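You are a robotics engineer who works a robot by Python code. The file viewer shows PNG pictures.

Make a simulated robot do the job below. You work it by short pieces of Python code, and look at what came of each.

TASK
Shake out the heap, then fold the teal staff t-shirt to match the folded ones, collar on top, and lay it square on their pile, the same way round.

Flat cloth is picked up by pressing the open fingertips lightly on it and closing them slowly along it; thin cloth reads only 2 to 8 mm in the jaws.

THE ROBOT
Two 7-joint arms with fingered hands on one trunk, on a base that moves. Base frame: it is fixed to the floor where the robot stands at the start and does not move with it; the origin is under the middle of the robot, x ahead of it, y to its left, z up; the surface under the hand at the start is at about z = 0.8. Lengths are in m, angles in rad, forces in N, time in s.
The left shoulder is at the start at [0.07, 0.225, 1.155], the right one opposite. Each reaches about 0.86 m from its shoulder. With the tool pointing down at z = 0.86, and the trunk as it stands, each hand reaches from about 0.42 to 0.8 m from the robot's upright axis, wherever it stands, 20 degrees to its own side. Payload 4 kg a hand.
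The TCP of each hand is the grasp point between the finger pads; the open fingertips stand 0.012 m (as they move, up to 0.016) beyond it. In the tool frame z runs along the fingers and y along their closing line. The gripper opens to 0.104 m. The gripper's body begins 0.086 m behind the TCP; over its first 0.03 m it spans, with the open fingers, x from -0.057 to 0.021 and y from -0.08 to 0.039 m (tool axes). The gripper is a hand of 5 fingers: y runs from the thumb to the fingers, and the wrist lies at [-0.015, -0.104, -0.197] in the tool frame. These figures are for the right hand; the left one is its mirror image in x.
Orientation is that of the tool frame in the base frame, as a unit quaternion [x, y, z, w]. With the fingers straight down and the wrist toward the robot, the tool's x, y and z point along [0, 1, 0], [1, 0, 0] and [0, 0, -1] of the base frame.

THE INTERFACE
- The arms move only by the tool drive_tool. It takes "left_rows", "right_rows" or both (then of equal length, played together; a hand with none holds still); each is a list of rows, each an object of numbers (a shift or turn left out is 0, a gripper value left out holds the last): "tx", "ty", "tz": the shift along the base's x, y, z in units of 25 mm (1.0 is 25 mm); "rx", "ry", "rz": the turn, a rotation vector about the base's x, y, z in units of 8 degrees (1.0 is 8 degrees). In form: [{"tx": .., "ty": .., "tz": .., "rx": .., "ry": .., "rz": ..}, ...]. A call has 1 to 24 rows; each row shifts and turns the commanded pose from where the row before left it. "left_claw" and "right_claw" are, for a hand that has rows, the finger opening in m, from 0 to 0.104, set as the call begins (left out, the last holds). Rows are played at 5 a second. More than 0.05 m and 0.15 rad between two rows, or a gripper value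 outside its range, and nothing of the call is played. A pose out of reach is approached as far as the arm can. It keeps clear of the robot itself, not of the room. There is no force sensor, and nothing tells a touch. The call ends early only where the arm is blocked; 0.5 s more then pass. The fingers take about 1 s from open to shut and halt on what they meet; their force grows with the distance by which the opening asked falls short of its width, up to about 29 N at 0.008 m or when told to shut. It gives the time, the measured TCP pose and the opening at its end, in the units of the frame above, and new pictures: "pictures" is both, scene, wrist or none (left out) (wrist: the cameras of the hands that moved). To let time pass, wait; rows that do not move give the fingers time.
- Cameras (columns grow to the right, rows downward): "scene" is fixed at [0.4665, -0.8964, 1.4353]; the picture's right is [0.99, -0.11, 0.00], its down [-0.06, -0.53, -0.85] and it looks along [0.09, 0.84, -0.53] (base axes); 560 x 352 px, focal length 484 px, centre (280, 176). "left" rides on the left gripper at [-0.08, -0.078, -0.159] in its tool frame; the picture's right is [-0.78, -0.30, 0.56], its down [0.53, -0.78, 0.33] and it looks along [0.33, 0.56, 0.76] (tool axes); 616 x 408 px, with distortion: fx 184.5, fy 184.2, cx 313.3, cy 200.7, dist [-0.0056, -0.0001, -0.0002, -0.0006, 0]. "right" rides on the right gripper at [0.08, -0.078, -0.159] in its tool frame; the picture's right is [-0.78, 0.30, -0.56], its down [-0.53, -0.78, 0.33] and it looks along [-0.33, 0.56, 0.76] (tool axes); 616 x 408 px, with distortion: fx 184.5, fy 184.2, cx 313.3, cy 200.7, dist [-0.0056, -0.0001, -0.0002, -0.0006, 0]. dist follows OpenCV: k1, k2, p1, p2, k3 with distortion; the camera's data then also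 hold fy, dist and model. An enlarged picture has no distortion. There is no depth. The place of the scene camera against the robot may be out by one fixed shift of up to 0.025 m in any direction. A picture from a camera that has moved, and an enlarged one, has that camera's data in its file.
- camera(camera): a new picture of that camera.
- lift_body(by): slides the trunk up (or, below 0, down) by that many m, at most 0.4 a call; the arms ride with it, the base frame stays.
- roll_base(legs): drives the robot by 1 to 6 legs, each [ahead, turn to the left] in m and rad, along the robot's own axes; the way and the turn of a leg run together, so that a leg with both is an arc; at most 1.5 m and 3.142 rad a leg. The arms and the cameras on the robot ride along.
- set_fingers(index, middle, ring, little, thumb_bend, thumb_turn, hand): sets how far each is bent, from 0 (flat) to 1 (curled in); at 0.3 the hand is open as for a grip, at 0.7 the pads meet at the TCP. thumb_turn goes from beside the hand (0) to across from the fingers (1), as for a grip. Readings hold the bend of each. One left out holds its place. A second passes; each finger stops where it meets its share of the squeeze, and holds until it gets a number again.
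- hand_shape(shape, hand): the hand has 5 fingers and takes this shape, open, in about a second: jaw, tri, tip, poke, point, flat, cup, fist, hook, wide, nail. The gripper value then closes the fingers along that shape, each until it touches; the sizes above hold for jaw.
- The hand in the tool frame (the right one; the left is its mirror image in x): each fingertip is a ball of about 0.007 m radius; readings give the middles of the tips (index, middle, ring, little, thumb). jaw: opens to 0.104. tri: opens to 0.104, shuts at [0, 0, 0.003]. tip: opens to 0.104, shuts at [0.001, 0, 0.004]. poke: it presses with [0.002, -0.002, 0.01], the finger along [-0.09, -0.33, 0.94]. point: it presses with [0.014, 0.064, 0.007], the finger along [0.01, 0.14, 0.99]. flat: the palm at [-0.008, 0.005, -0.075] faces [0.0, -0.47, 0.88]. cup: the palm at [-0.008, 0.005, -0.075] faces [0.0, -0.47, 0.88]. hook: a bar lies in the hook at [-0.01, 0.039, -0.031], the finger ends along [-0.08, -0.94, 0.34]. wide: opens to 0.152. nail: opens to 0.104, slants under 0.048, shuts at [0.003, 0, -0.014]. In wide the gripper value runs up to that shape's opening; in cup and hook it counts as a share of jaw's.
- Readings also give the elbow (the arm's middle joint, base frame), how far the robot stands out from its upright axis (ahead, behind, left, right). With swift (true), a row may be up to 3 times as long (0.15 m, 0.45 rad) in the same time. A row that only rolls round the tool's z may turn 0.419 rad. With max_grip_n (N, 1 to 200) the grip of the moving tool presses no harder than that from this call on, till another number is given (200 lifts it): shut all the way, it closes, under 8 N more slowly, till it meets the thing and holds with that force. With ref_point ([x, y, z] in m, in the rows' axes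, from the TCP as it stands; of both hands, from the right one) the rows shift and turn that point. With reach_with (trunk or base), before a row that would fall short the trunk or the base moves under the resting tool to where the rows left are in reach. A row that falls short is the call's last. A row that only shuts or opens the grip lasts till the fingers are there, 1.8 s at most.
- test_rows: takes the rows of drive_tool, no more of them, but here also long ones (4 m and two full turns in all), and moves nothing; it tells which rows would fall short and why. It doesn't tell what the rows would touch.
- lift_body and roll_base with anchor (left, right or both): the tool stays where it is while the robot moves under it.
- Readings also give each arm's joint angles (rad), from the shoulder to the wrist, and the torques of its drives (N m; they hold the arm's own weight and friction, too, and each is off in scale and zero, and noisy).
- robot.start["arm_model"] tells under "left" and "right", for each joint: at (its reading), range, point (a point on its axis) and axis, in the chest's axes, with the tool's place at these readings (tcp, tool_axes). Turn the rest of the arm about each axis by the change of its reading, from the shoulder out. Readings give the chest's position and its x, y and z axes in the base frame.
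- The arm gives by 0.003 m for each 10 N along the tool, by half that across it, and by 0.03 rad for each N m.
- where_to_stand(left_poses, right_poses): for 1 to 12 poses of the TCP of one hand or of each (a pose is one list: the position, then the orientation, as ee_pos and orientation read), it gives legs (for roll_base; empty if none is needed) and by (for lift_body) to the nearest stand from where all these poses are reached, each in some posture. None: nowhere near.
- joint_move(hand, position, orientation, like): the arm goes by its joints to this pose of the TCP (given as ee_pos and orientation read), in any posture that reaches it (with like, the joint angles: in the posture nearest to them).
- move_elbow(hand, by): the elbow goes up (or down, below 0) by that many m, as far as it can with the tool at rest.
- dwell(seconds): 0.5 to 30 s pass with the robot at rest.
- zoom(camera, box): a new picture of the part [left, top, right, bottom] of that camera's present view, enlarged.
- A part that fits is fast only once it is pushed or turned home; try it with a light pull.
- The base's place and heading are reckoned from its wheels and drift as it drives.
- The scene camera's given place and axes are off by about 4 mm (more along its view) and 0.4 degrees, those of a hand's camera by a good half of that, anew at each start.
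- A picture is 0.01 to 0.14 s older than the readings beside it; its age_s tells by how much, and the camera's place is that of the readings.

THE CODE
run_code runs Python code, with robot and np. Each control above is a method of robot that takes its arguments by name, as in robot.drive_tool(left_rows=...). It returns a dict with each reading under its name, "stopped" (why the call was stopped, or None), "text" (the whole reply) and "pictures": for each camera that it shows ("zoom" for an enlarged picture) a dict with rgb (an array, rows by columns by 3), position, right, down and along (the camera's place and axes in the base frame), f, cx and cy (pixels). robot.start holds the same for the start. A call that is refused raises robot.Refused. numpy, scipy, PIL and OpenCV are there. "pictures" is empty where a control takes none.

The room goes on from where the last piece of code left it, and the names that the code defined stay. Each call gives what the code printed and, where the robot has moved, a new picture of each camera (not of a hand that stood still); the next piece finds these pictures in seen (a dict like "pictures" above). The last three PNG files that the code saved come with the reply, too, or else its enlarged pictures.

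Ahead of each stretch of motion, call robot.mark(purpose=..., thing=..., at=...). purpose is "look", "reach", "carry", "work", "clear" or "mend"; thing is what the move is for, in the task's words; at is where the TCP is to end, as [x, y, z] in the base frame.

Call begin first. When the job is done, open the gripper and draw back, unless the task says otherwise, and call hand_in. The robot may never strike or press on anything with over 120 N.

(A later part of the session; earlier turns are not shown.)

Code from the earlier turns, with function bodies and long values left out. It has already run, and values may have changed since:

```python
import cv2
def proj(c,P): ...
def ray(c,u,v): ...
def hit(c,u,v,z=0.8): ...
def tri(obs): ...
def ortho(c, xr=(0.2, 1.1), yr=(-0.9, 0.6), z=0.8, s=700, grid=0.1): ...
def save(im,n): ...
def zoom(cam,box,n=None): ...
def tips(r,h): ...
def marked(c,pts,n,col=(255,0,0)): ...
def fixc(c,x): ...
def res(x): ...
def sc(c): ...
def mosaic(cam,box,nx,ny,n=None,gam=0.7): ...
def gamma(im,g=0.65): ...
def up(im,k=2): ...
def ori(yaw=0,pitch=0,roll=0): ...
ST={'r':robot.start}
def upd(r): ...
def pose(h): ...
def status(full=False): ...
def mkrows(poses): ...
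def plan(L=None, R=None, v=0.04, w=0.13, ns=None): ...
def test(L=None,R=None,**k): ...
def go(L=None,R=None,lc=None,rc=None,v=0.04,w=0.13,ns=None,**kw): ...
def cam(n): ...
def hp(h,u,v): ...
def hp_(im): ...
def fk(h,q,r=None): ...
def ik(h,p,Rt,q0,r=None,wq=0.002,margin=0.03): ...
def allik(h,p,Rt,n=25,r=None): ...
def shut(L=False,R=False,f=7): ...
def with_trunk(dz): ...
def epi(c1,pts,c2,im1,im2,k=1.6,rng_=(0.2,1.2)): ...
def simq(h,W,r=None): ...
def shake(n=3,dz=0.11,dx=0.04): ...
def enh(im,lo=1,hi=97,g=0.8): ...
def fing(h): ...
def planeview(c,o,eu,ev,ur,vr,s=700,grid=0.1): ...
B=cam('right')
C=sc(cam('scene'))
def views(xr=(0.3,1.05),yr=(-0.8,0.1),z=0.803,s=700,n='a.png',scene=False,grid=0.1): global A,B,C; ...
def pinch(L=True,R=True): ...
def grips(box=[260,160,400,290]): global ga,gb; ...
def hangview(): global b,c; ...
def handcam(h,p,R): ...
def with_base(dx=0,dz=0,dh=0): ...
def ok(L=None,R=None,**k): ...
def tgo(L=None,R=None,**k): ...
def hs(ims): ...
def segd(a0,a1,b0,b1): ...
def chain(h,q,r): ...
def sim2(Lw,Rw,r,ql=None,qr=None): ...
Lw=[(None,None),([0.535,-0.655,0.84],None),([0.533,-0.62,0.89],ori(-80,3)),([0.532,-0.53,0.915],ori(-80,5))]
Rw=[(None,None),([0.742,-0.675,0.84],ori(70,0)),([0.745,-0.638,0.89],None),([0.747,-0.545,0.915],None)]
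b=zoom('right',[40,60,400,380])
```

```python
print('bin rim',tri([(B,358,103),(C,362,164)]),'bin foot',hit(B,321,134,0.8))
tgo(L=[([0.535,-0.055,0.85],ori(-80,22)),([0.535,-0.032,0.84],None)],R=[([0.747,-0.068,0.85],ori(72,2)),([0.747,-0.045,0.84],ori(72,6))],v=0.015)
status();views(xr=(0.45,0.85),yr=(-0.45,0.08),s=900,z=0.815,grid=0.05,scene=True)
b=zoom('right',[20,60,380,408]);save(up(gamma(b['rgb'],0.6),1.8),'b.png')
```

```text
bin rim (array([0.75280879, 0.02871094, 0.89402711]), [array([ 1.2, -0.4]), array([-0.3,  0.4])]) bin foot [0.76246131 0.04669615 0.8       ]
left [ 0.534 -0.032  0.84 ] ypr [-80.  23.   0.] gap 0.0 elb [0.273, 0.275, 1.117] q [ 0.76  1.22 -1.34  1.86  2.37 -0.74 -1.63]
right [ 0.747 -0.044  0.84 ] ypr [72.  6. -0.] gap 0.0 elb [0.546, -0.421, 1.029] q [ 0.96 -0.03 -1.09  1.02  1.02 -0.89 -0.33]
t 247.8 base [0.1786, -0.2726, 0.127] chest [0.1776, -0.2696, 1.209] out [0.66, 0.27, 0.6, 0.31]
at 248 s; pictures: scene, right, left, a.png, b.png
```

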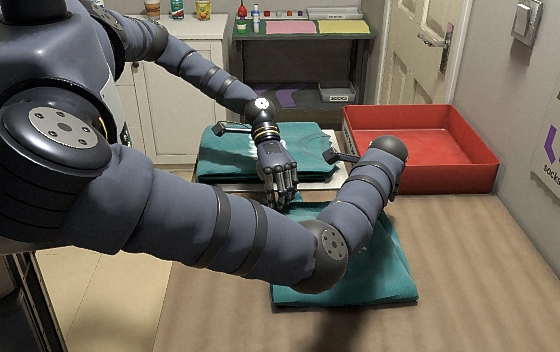

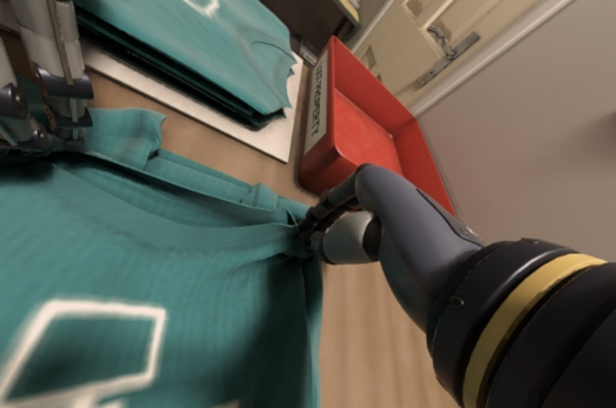

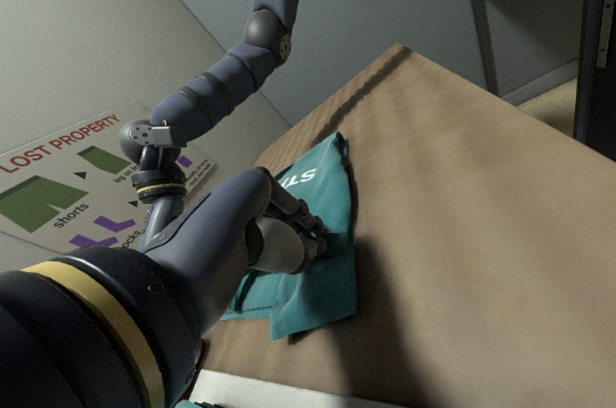

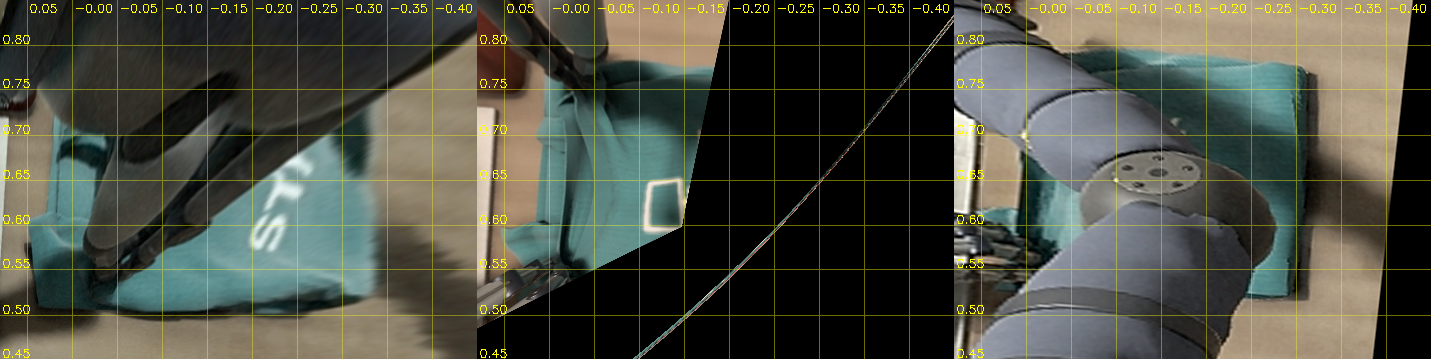

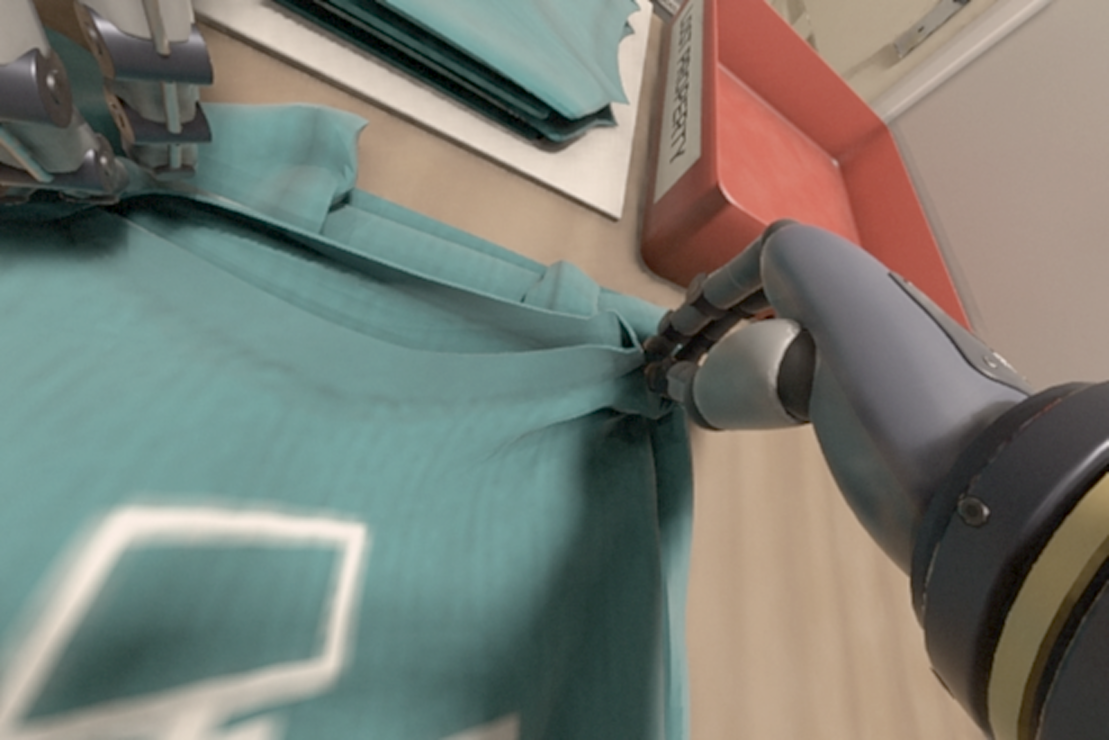

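```python
robot.mark(purpose='mend',thing='teal staff t-shirt: set the cross fold so the collar covers the hem',at=[0.747,-0.07,0.84])
P=[(-0.11,0.96),(-0.22,1.06),(-0.34,1.11),(-0.44,1.115)]
Lw=[([0.535,y+0.008,z],ori(-80,p)) for (y,z),p in zip(P,(15,10,10,10))]
Rw=[([0.747,y-0.004,z],ori(70,p)) for (y,z),p in zip(P,(6,10,15,20))]
sim2(Lw,Rw,ST['r']);print(ok(Lw,Rw))
```

```text
L [ 1.1   1.18 -1.33  2.19  1.91 -0.77 -0.8 ] 0.0 [0.31 0.27 1.15] R [ 1.06  0.2  -1.    1.42  1.06 -1.14 -0.12] 0.0 [ 0.57 -0.49  1.06] d 0.132
L [ 1.44  0.8  -1.33  2.25  1.67 -0.93 -0.1 ] 0.0 [0.43 0.22 1.18] R [ 1.1   0.48 -0.81  1.68  1.28 -1.29 -0.15] 0.0 [ 0.57 -0.59  1.09] d 0.128
L [ 1.6   0.39 -1.34  2.1   1.54 -0.96  0.24] 0.0 [0.51 0.11 1.22] R [ 1.04  0.74 -0.58  1.76  1.54 -1.34 -0.31] 0.0 [ 0.53 -0.67  1.1 ] d 0.127
L [ 1.65  0.08 -1.38  1.88  1.44 -0.95  0.36] 0.0 [0.54 0.01 1.24] R [ 0.86  0.93 -0.36  1.72  1.76 -1.35 -0.56] 0.0 [ 0.47 -0.72  1.09] d 0.127
True
at 248 s; pictures: scene
```

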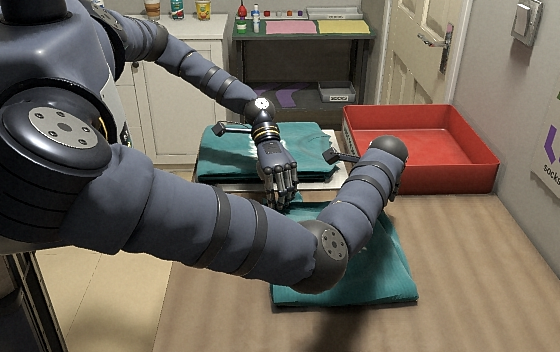

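```python
go(L=Lw,R=Rw,v=0.035)
status();views(xr=(0.45,0.85),yr=(-0.5,0.08),s=800,z=0.806,grid=0.05,scene=True)
c=zoom('left',[130,190,420,408]);save(up(gamma(c['rgb'],0.55),1.8),'c.png')
```

```text
left [ 0.535 -0.432  1.114] ypr [-80.  10.  -0.] gap 0.0 elb [0.541, 0.013, 1.257] q [ 1.71  0.09 -1.44  1.88  1.48 -0.88  0.37]
right [ 0.747 -0.445  1.115] ypr [70. 20.  0.] gap 0.0 elb [0.471, -0.727, 1.099] q [ 0.88  0.96 -0.4   1.71  1.79 -1.32 -0.56]
t 252.3 base [0.1786, -0.2726, 0.127] chest [0.1777, -0.2693, 1.2092] out [0.6, 0.27, 0.31, 0.57]
at 253 s; pictures: scene, right, left, a.png, c.png
```

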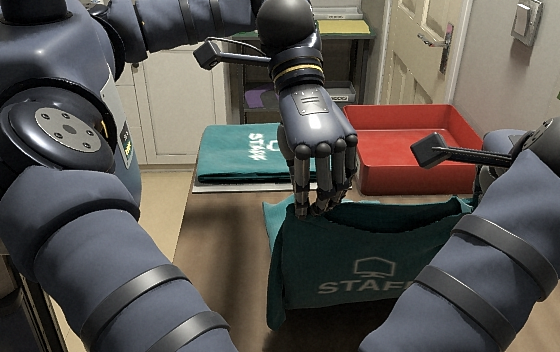

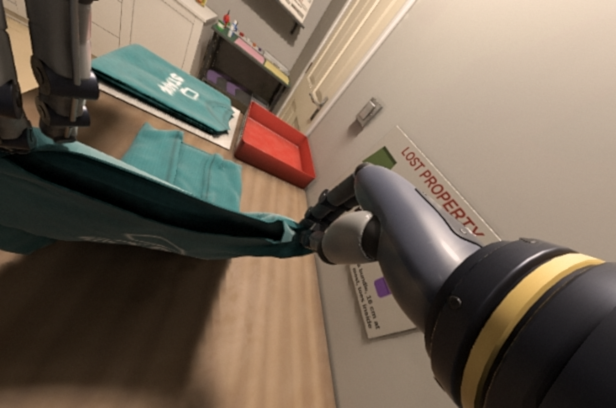

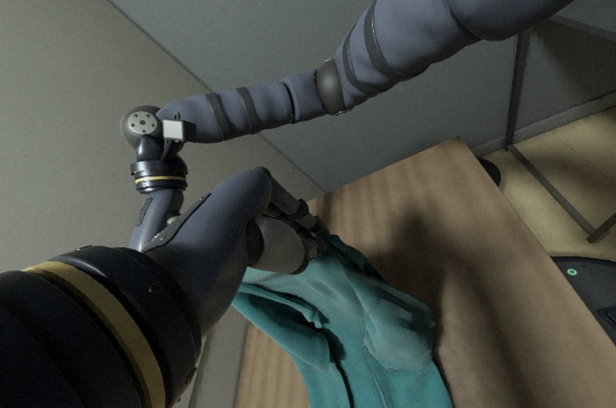

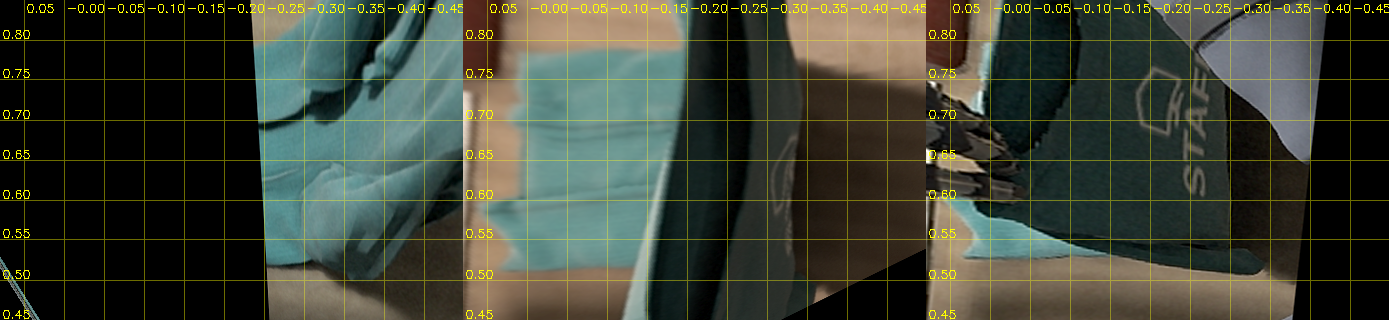

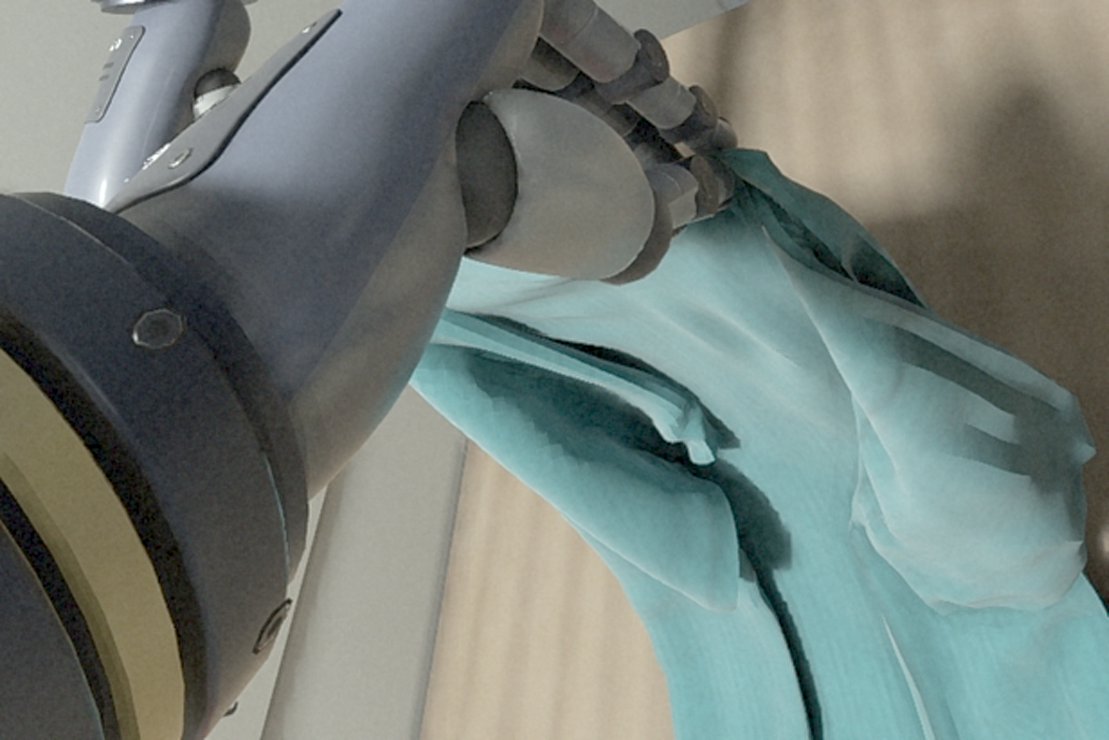

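```python
Lw=[([0.538,-0.525,1.115],ori(-105,10))];Rw=[([0.747,-0.537,1.115],ori(70,20))]
sim2(Lw,Rw,ST['r'])
tgo(L=Lw,R=Rw,v=0.025)
status();views(xr=(0.45,0.85),yr=(-0.5,0.08),s=800,z=0.806,grid=0.05,scene=True)
c=zoom('left',[130,190,460,408]);save(up(gamma(c['rgb'],0.55),1.8),'c.png')
```

```text
L [ 1.55 -0.26 -1.29  1.36  1.78 -1.07 -0.38] 0.0 [ 0.54 -0.1   1.21] R [ 0.8   1.08 -0.28  1.56  1.93 -1.43 -0.78] 0.0 [ 0.44 -0.75  1.11] d 0.126
left [ 0.538 -0.526  1.115] ypr [-105.   10.    0.] gap 0.0 elb [0.542, -0.094, 1.248] q [ 1.68 -0.24 -1.43  1.37  1.96 -0.94 -0.42]
right [ 0.747 -0.537  1.115] ypr [70. 20. -0.] gap 0.0 elb [0.438, -0.755, 1.112] q [ 0.79  1.09 -0.28  1.57  1.94 -1.42 -0.78]
t 254.7 base [0.1786, -0.2726, 0.127] chest [0.1777, -0.2686, 1.2098] out [0.59, 0.27, 0.31, 0.58]
at 257 s; pictures: scene, right, left, a.png, c.png
```

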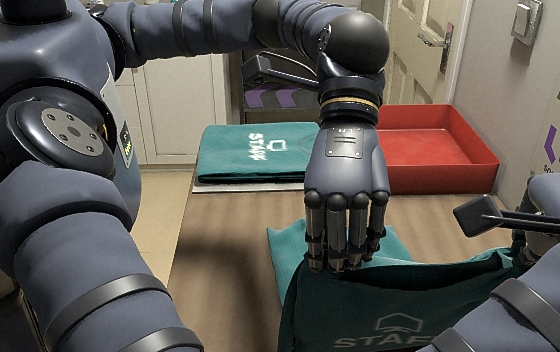

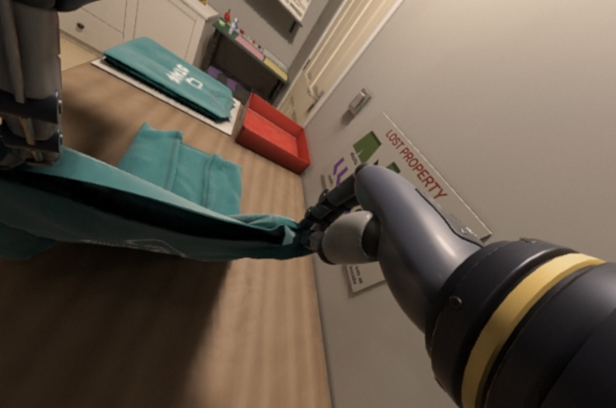

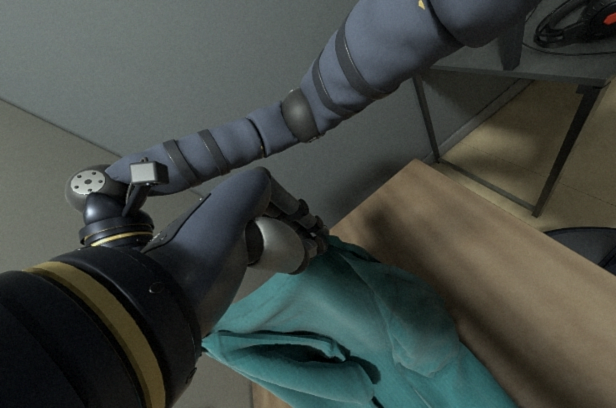

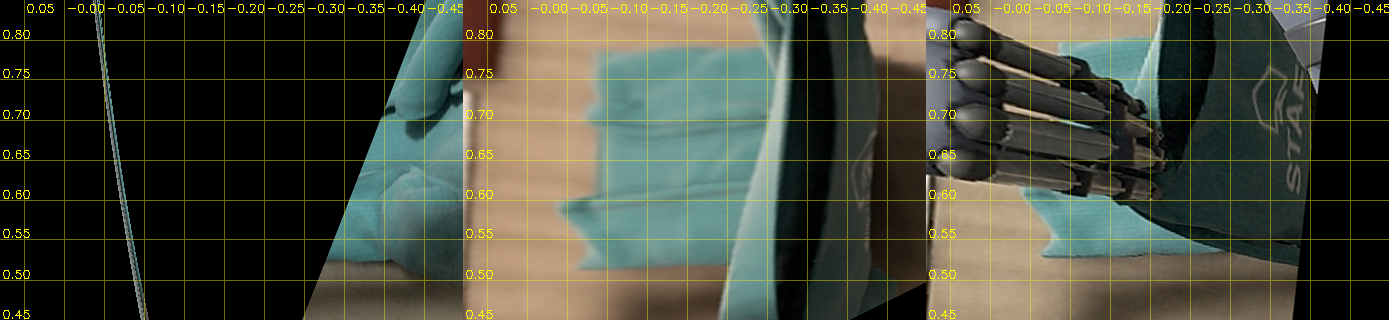

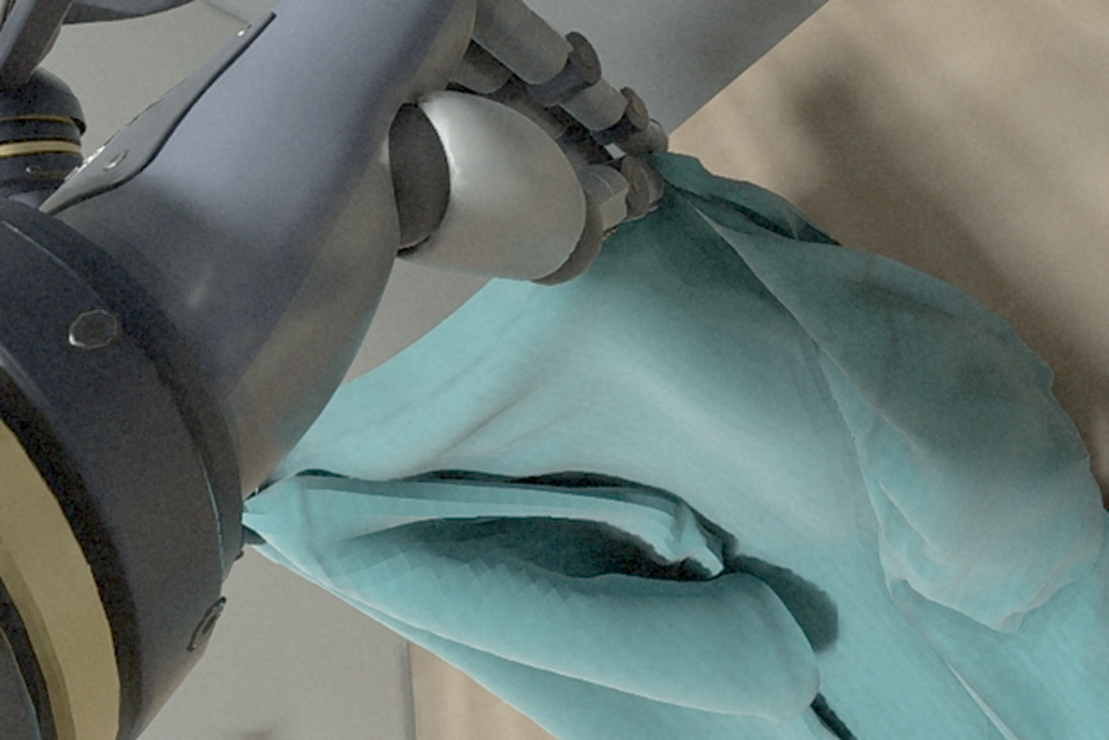

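```python
status()
```

```text
left [ 0.538 -0.526  1.115] ypr [-105.   10.    0.] gap 0.0 elb [0.542, -0.094, 1.248] q [ 1.68 -0.24 -1.43  1.37  1.96 -0.94 -0.42]
right [ 0.747 -0.537  1.115] ypr [70. 20. -0.] gap 0.0 elb [0.438, -0.755, 1.112] q [ 0.79  1.09 -0.28  1.57  1.94 -1.42 -0.78]
t 254.7 base [0.1786, -0.2726, 0.127] chest [0.1777, -0.2686, 1.2098] out [0.59, 0.27, 0.31, 0.58]
at 257 s; pictures: none, as the robot has not moved
```

```python
A=cam('left');B=cam('right');C=sc(cam('scene'))
save(np.vstack([A['rgb'],B['rgb']]),'a.png')
save(cv2.resize(C['rgb'],None,fx=2,fy=2,interpolation=cv2.INTER_CUBIC),'b.png')
```

```text
at 257 s; pictures: a.png, b.png
```

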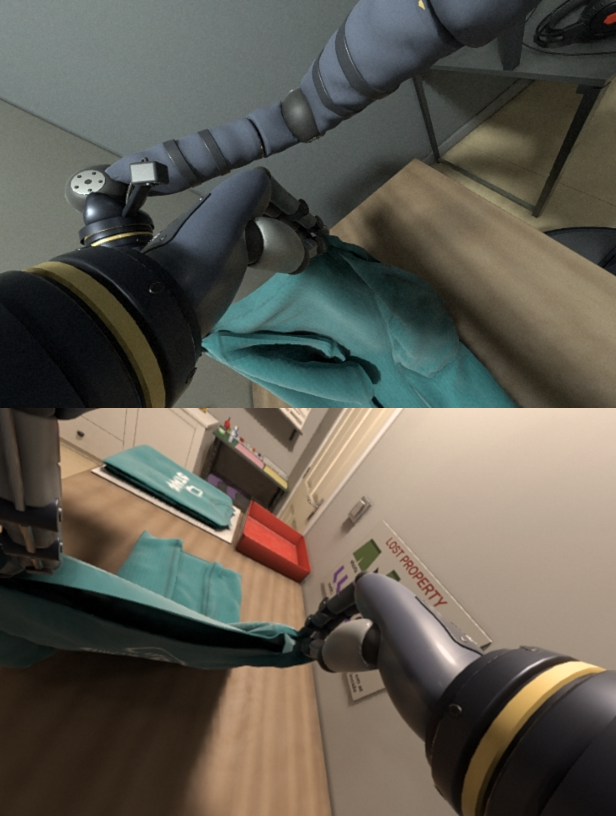

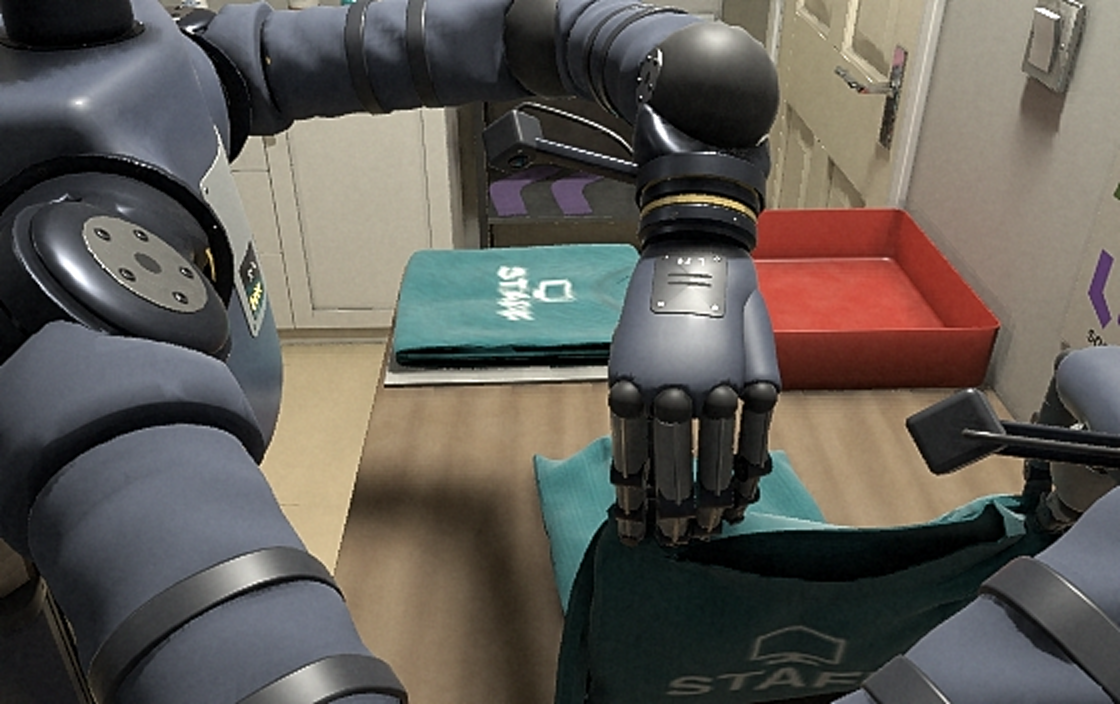

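```python
Lw=[([0.545,-0.372,1.122],ori(-98,14)),([0.56,-0.29,1.05],ori(-92,17)),([0.56,-0.19,0.955],ori(-86,20)),([0.545,-0.127,0.895],ori(-82,22)),([0.535,-0.082,0.842],ori(-80,22))]
Rw=[([0.754,-0.384,1.122],ori(70,16)),([0.764,-0.302,1.05],ori(70,13)),([0.764,-0.202,0.955],ori(71,9)),([0.753,-0.139,0.895],ori(72,6)),([0.747,-0.094,0.842],ori(72,5))]
print(ok(Lw,Rw))
sim2(Lw,Rw,ST['r'])
views(xr=(0.35,0.95),yr=(-0.6,0.15),s=800,scene=False)
```

```text
True
L [ 1.64  0.27 -1.4   1.85  1.94 -0.88 -0.32] 0.0 [0.53 0.07 1.23] R [ 1.02  0.81 -0.51  1.72  1.62 -1.38 -0.41] 0.0 [ 0.51 -0.69  1.1 ] d 0.128
L [ 1.47  0.57 -1.46  2.02  1.86 -0.77 -0.43] 0.0 [0.48 0.16 1.18] R [ 0.98  0.63 -0.67  1.69  1.41 -1.27 -0.34] 0.0 [ 0.53 -0.64  1.07] d 0.127
L [ 1.2   0.9  -1.48  2.07  1.91 -0.67 -0.79] 0.0 [0.39 0.23 1.13] R [ 0.94  0.4  -0.85  1.54  1.18 -1.15 -0.31] 0.0 [ 0.55 -0.56  1.04] d 0.132
L [ 0.97  1.08 -1.43  2.04  2.06 -0.62 -1.14] 0.0 [0.33 0.26 1.11] R [ 0.92  0.23 -0.95  1.37  1.06 -1.08 -0.3 ] 0.0 [ 0.55 -0.51  1.02] d 0.138
L [ 0.8   1.14 -1.39  1.94  2.21 -0.62 -1.43] 0.0 [0.29 0.27 1.1 ] R [ 0.89  0.1  -1.01  1.19  0.99 -0.97 -0.34] 0.0 [ 0.54 -0.46  1.01] d 0.141
at 257 s; pictures: scene, a.png
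```

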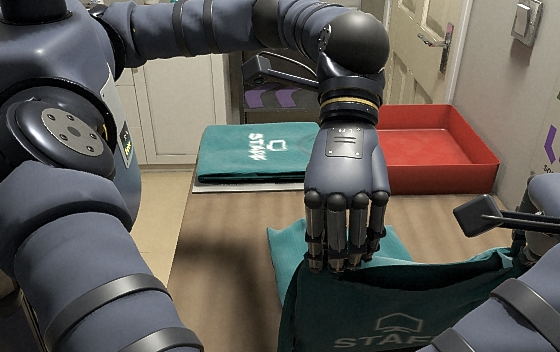

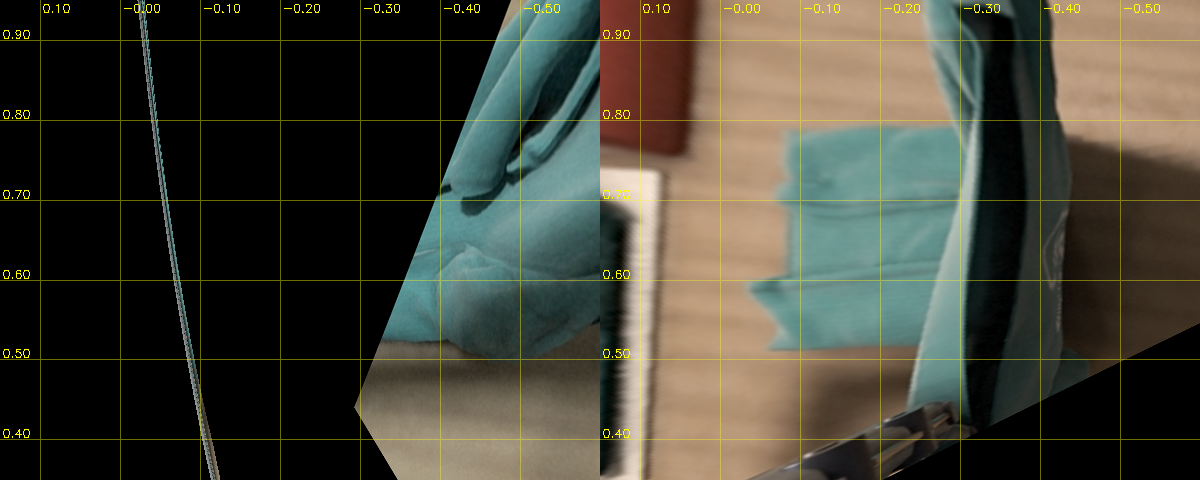

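```python
robot.mark(purpose='work',thing='teal staff t-shirt (fold in half)',at=[0.535,-0.082,0.842])
tgo(Lw[:1],Rw[:1],v=0.025)
status()
views(xr=(0.35,0.95),yr=(-0.6,0.15),s=800,scene=False)
save(np.vstack([A['rgb'],B['rgb']]),'b.png')
```

```text
left [ 0.546 -0.371  1.122] ypr [-98.  14.  -0.] gap 0.0 elb [0.527, 0.076, 1.245] q [ 1.67  0.28 -1.43  1.84  1.99 -0.86 -0.34]
right [ 0.754 -0.383  1.122] ypr [70. 16. -0.] gap 0.0 elb [0.513, -0.688, 1.103] q [ 1.03  0.81 -0.53  1.72  1.63 -1.36 -0.41]
t 259.1 base [0.1786, -0.2726, 0.127] chest [0.1776, -0.27, 1.2089] out [0.61, 0.27, 0.36, 0.54]
at 261 s; pictures: scene, right, left, a.png, b.png
```

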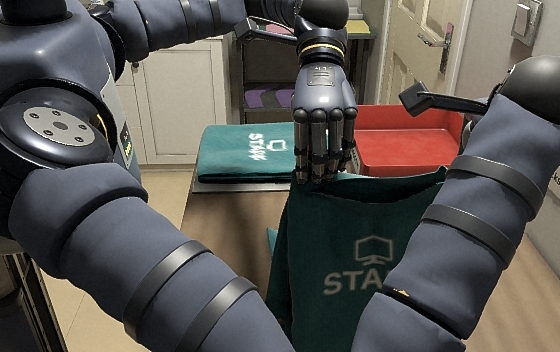

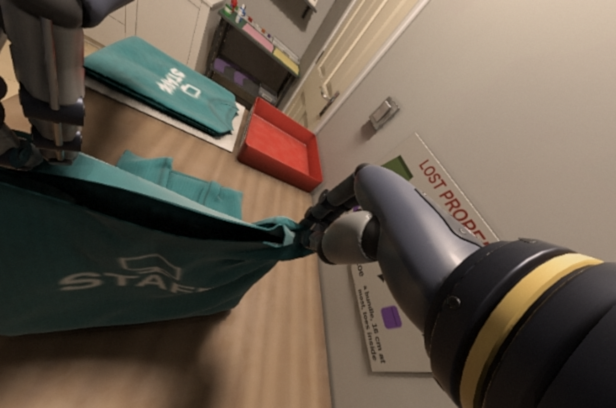

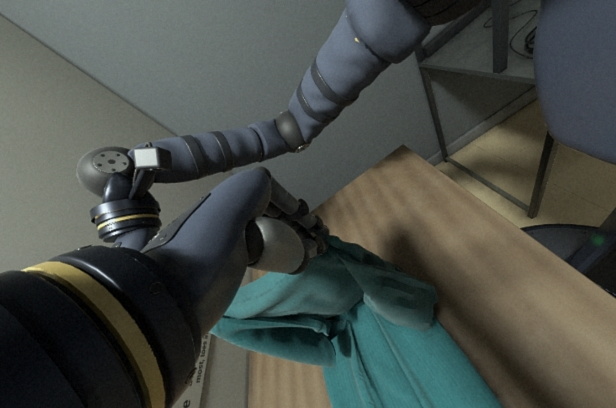

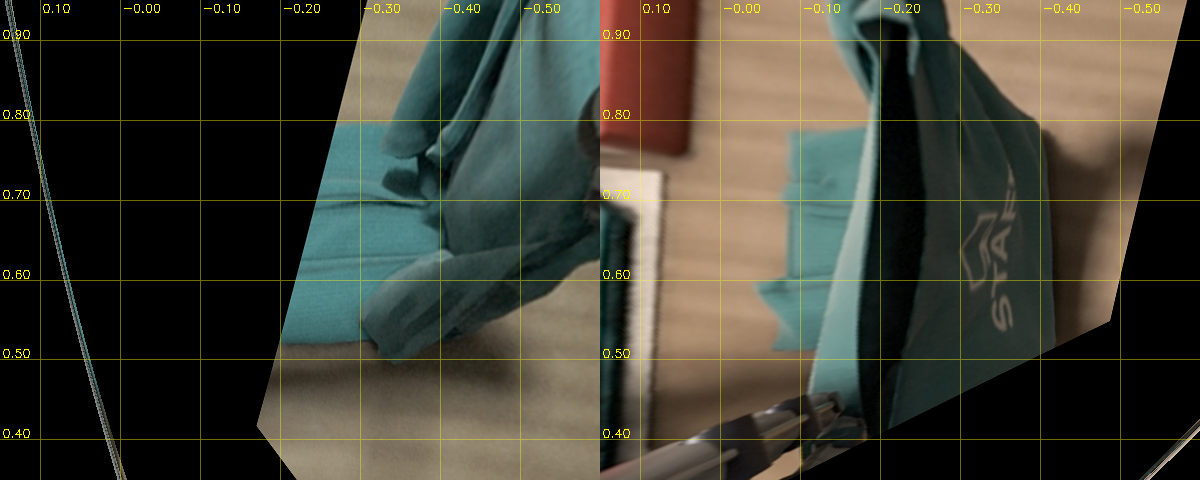

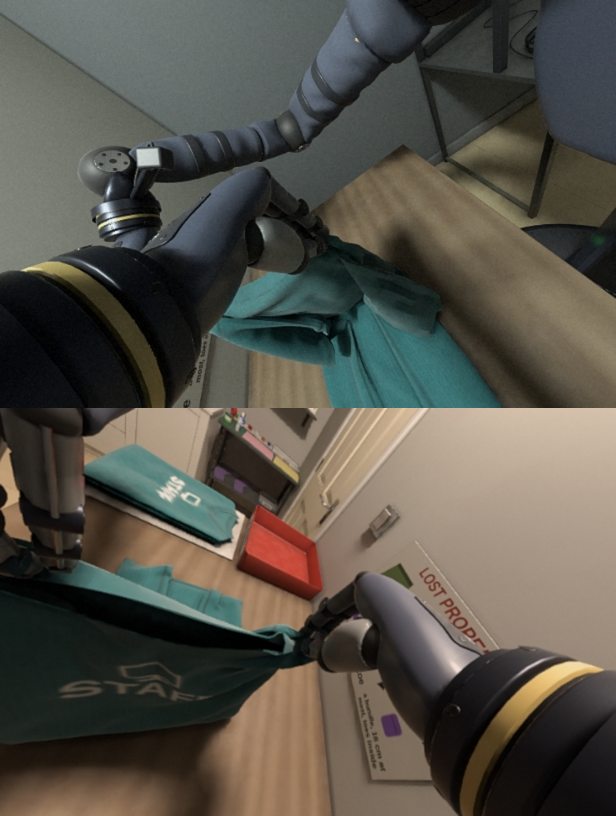

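```python
tgo([([0.568,-0.295,1.05],ori(-92,17)),([0.572,-0.245,1.0],ori(-89,19))],[([0.772,-0.307,1.05],ori(70,13)),([0.775,-0.257,1.0],ori(71,11))],v=0.022)
status()
views(xr=(0.35,0.95),yr=(-0.6,0.15),s=800,scene=False)
save(np.vstack([A['rgb'],B['rgb']]),'b.png')
```

```text
left [ 0.572 -0.245  1.   ] ypr [-89.  19.   0.] gap 0.0 elb [0.445, 0.197, 1.155] q [ 1.37  0.72 -1.51  2.03  1.9  -0.7  -0.62]
right [ 0.776 -0.257  1.   ] ypr [71. 11.  0.] gap 0.0 elb [0.546, -0.604, 1.058] q [ 1.    0.53 -0.79  1.59  1.32 -1.2  -0.35]
t 263.8 base [0.1786, -0.2726, 0.127] chest [0.1776, -0.2703, 1.2054] out [0.65, 0.27, 0.49, 0.46]
at 264 s; pictures: scene, right, left, a.png, b.png
```

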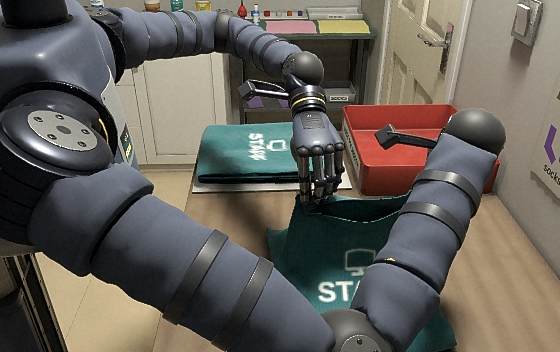

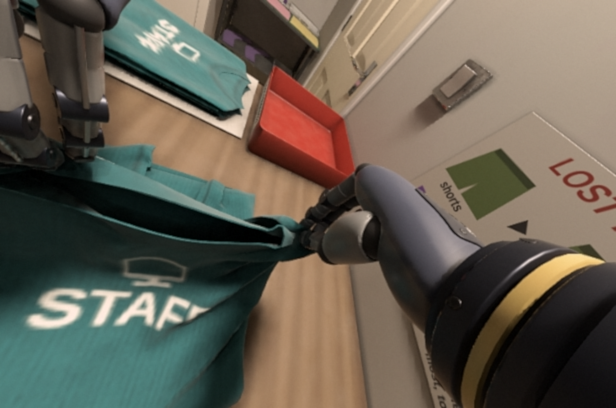

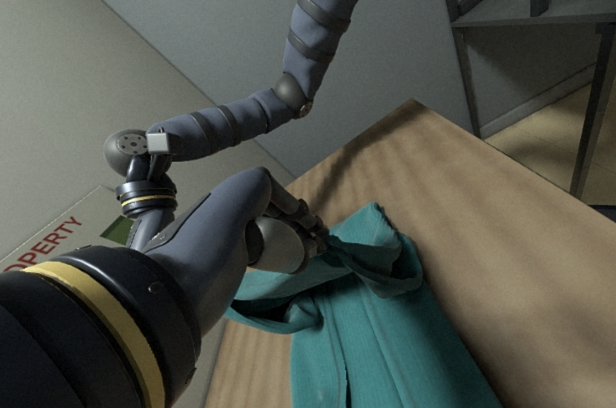

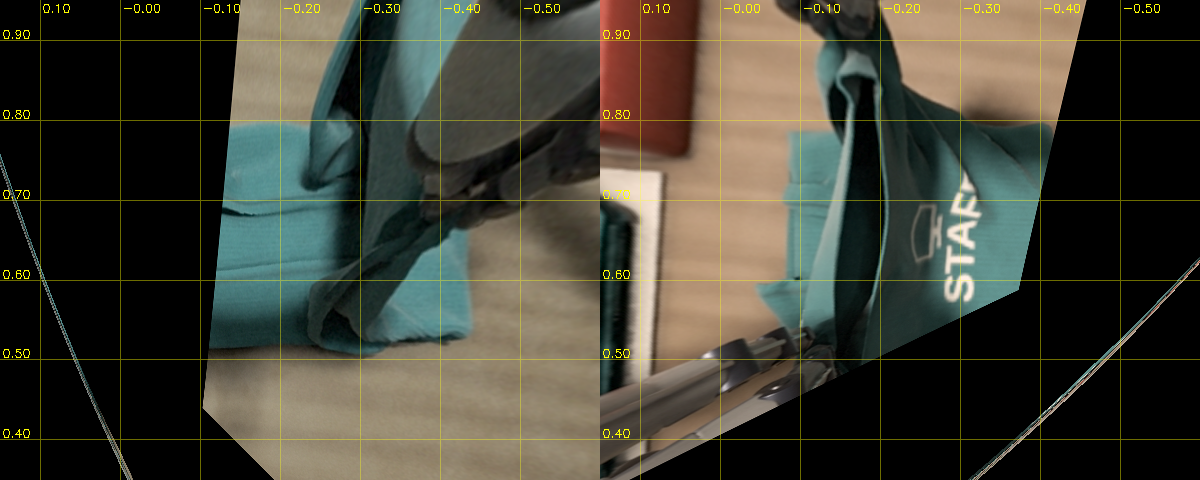

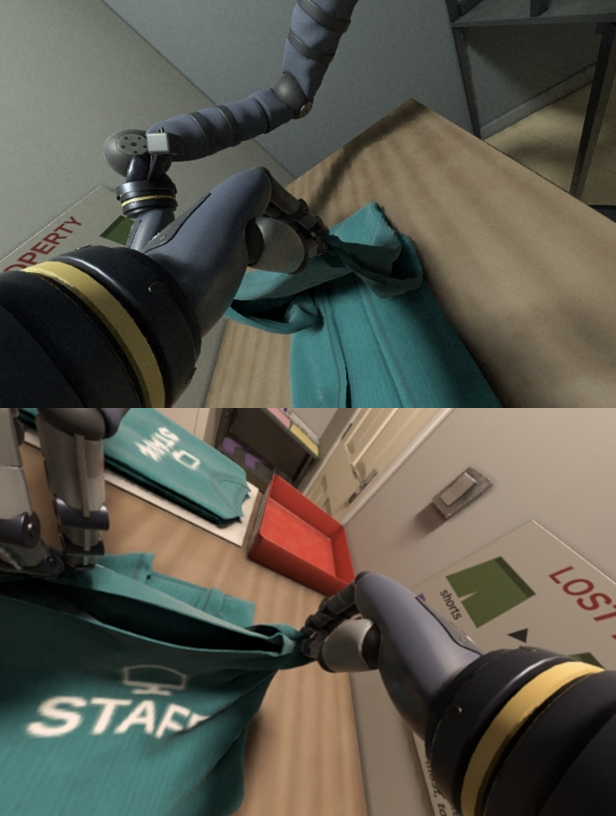

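```python
for z in (0.803,0.815,0.825): print(z,hit(A,375,202,z).round(3),hit(A,389,214,z).round(3),hit(C,457,345,z).round(3))
save(up(C['rgb'][200:352,240:480],4) if True else None,'a.png')
save(up(B['rgb'][130:408,0:330],3),'b.png')
save(up(A['rgb'][170:408,220:520],3),'c.png')
```

```text
0.803 [ 0.529 -0.434  0.803] [ 0.515 -0.384  0.803] [ 0.806 -0.402  0.803]
0.815 [ 0.527 -0.422  0.815] [ 0.514 -0.374  0.815] [ 0.799 -0.411  0.815]
0.825 [ 0.526 -0.412  0.825] [ 0.514 -0.365  0.825] [ 0.794 -0.418  0.825]
at 264 s; pictures: a.png, b.png, c.png
```

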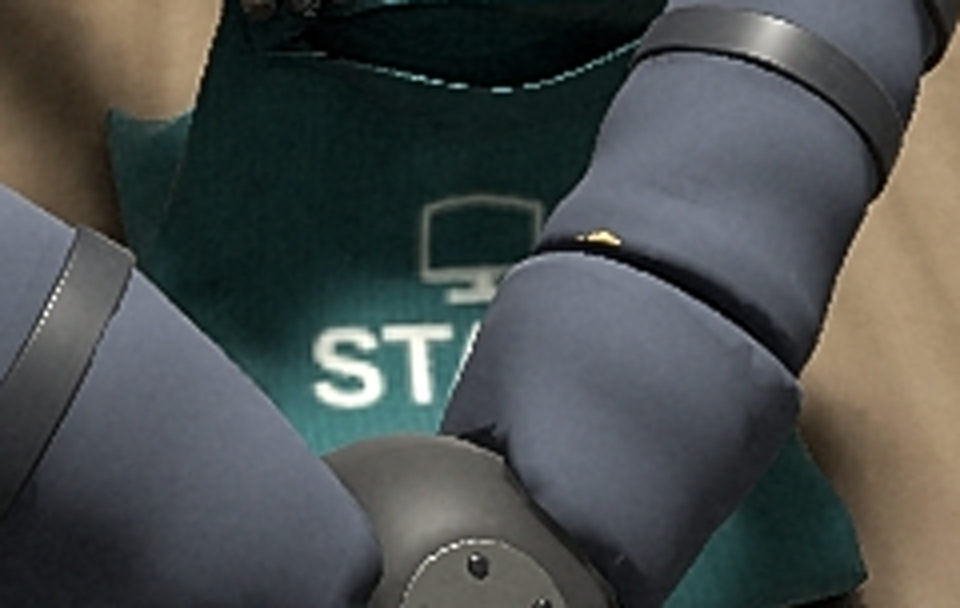

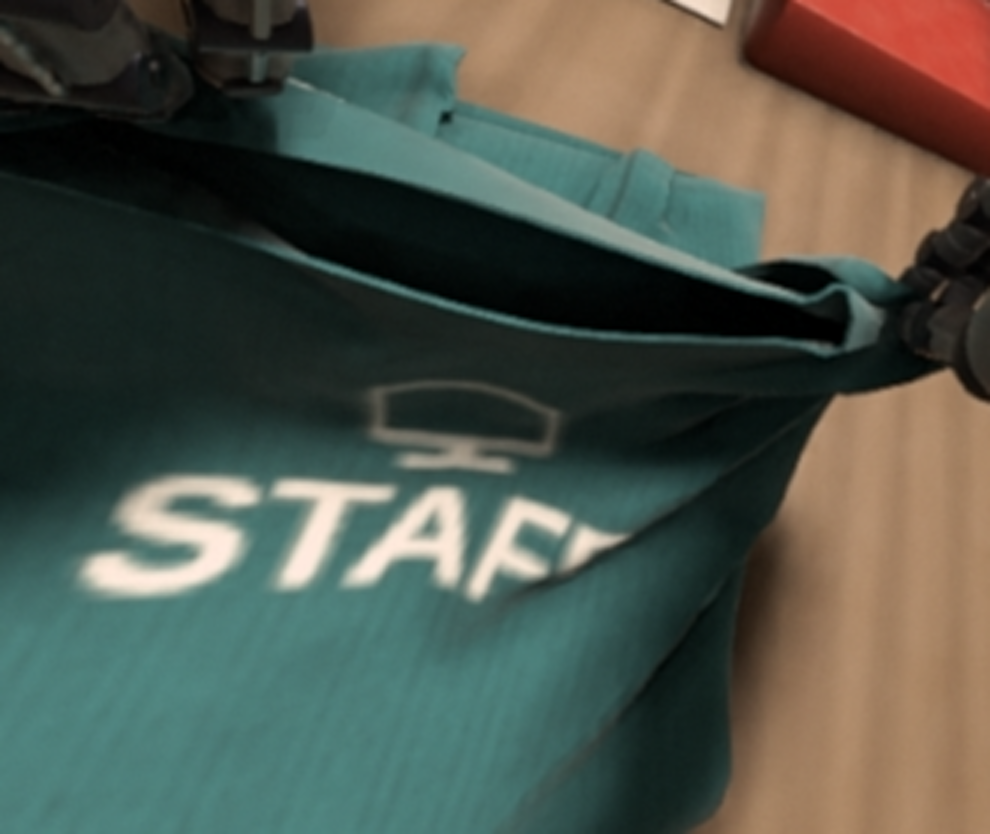

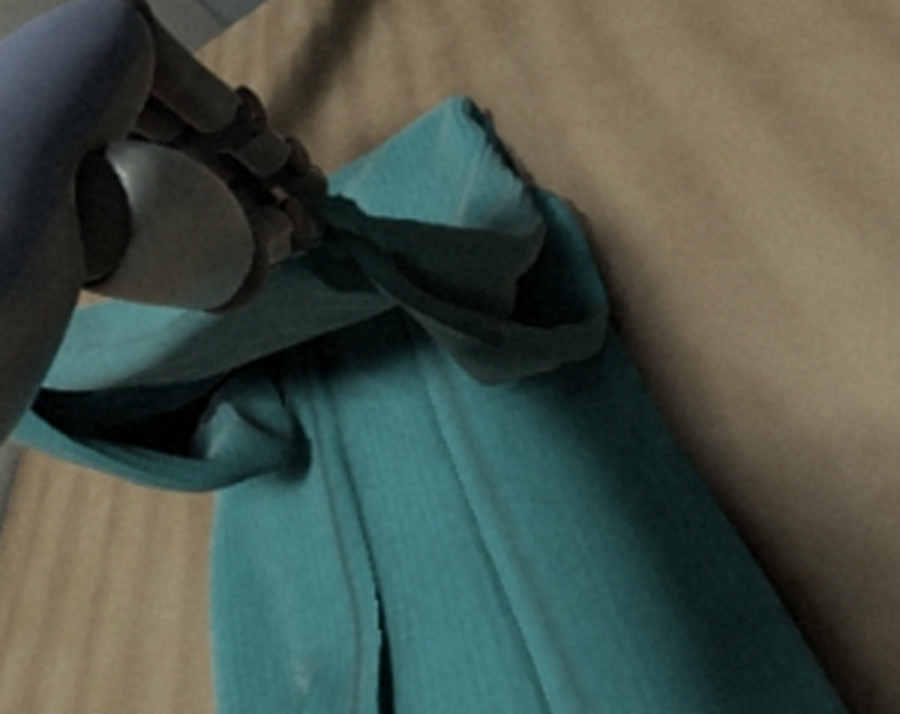

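```python
print('S',tri([(C,327.5,292),(B,56.7,308.3)]))
print('Tb',tri([(C,346.2,298.7),(B,96.7,325)]))
print('logo base',tri([(C,358.7,274.2),(B,151.7,284.3)]))
print('logo TL',tri([(C,346,251.5),(B,125,260)]))
print('collar mid',tri([(C,365,222.5),(B,160,235)]))
```

```text
S (array([ 0.60498237, -0.30700325,  0.8520394 ]), [array([-3.3, -1.6]), array([7.2, 3.5])])
Tb (array([ 0.63459415, -0.32092904,  0.84595816]), [array([-3.1, -1. ]), array([6. , 2.3])])
logo base (array([ 0.66450676, -0.28610849,  0.86445354]), [array([-2.3, -0.6]), array([3.6, 1.7])])
logo TL (array([ 0.64122891, -0.27461828,  0.90856615]), [array([-2.6, -1.1]), array([5.1, 3.1])])
collar mid (array([ 0.66543711, -0.27118514,  0.96672534]), [array([-5.1, -2.1]), array([10.1,  7.4])])
at 264 s; pictures: none, as the robot has not moved
```

```python
tgo([([0.572,-0.205,1.058],ori(-88,19))],[([0.775,-0.217,1.058],ori(71,11))],v=0.016)
status()
views(xr=(0.35,0.95),yr=(-0.6,0.15),z=0.81,s=800,scene=False)
save(np.vstack([A['rgb'],B['rgb']]),'b.png')
```

```text
left [ 0.572 -0.206  1.058] ypr [-88.  19.  -0.] gap 0.0 elb [0.421, 0.222, 1.182] q [ 1.44  0.84 -1.41  2.07  2.04 -0.81 -0.62]
right [ 0.775 -0.218  1.058] ypr [71. 11.  0.] gap 0.0 elb [0.572, -0.569, 1.09] q [ 1.13  0.42 -0.8   1.54  1.31 -1.28 -0.26]
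t 266.5 base [0.1786, -0.2726, 0.127] chest [0.1777, -0.2696, 1.2091] out [0.66, 0.27, 0.52, 0.43]
at 268 s; pictures: scene, right, left, a.png, b.png
```

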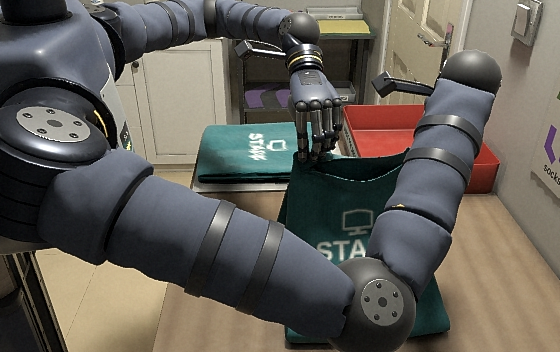

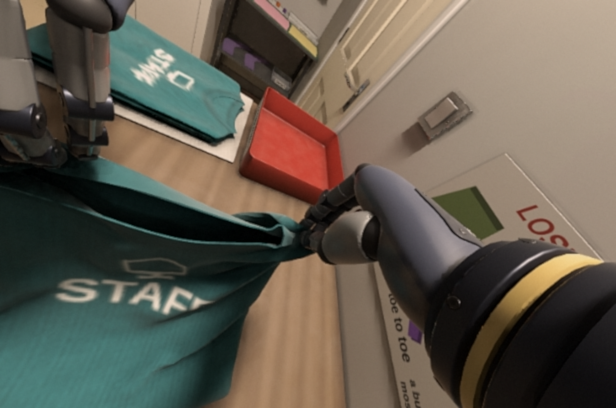

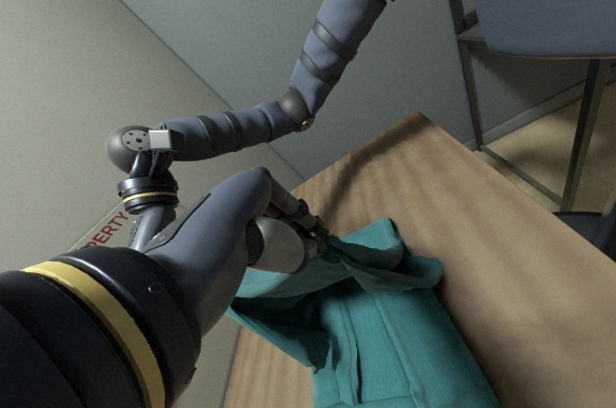

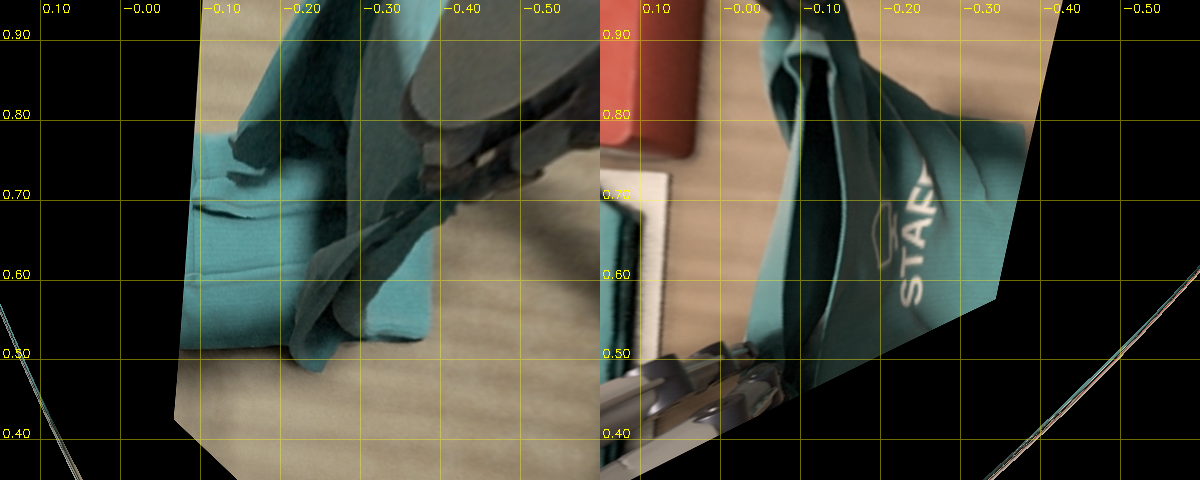

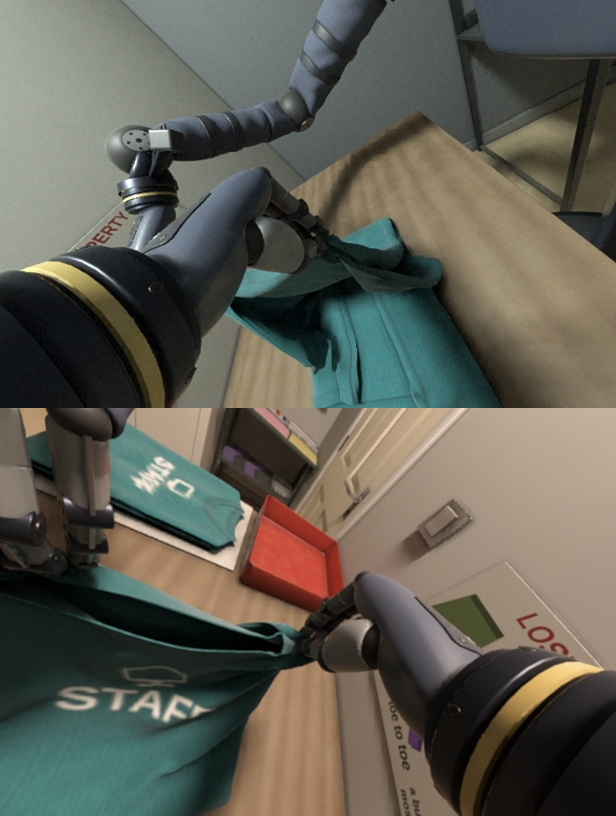

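```python
Z1=zoom('left',[270,190,490,408],'a.png')
Z2=zoom('scene',[220,130,400,352],'b.png')
print(A['position'],B['position'])
```

```text
[ 0.4876 -0.0837  1.1837] [ 0.6677 -0.2919  1.1998]
at 269 s; pictures: a.png, b.png
```

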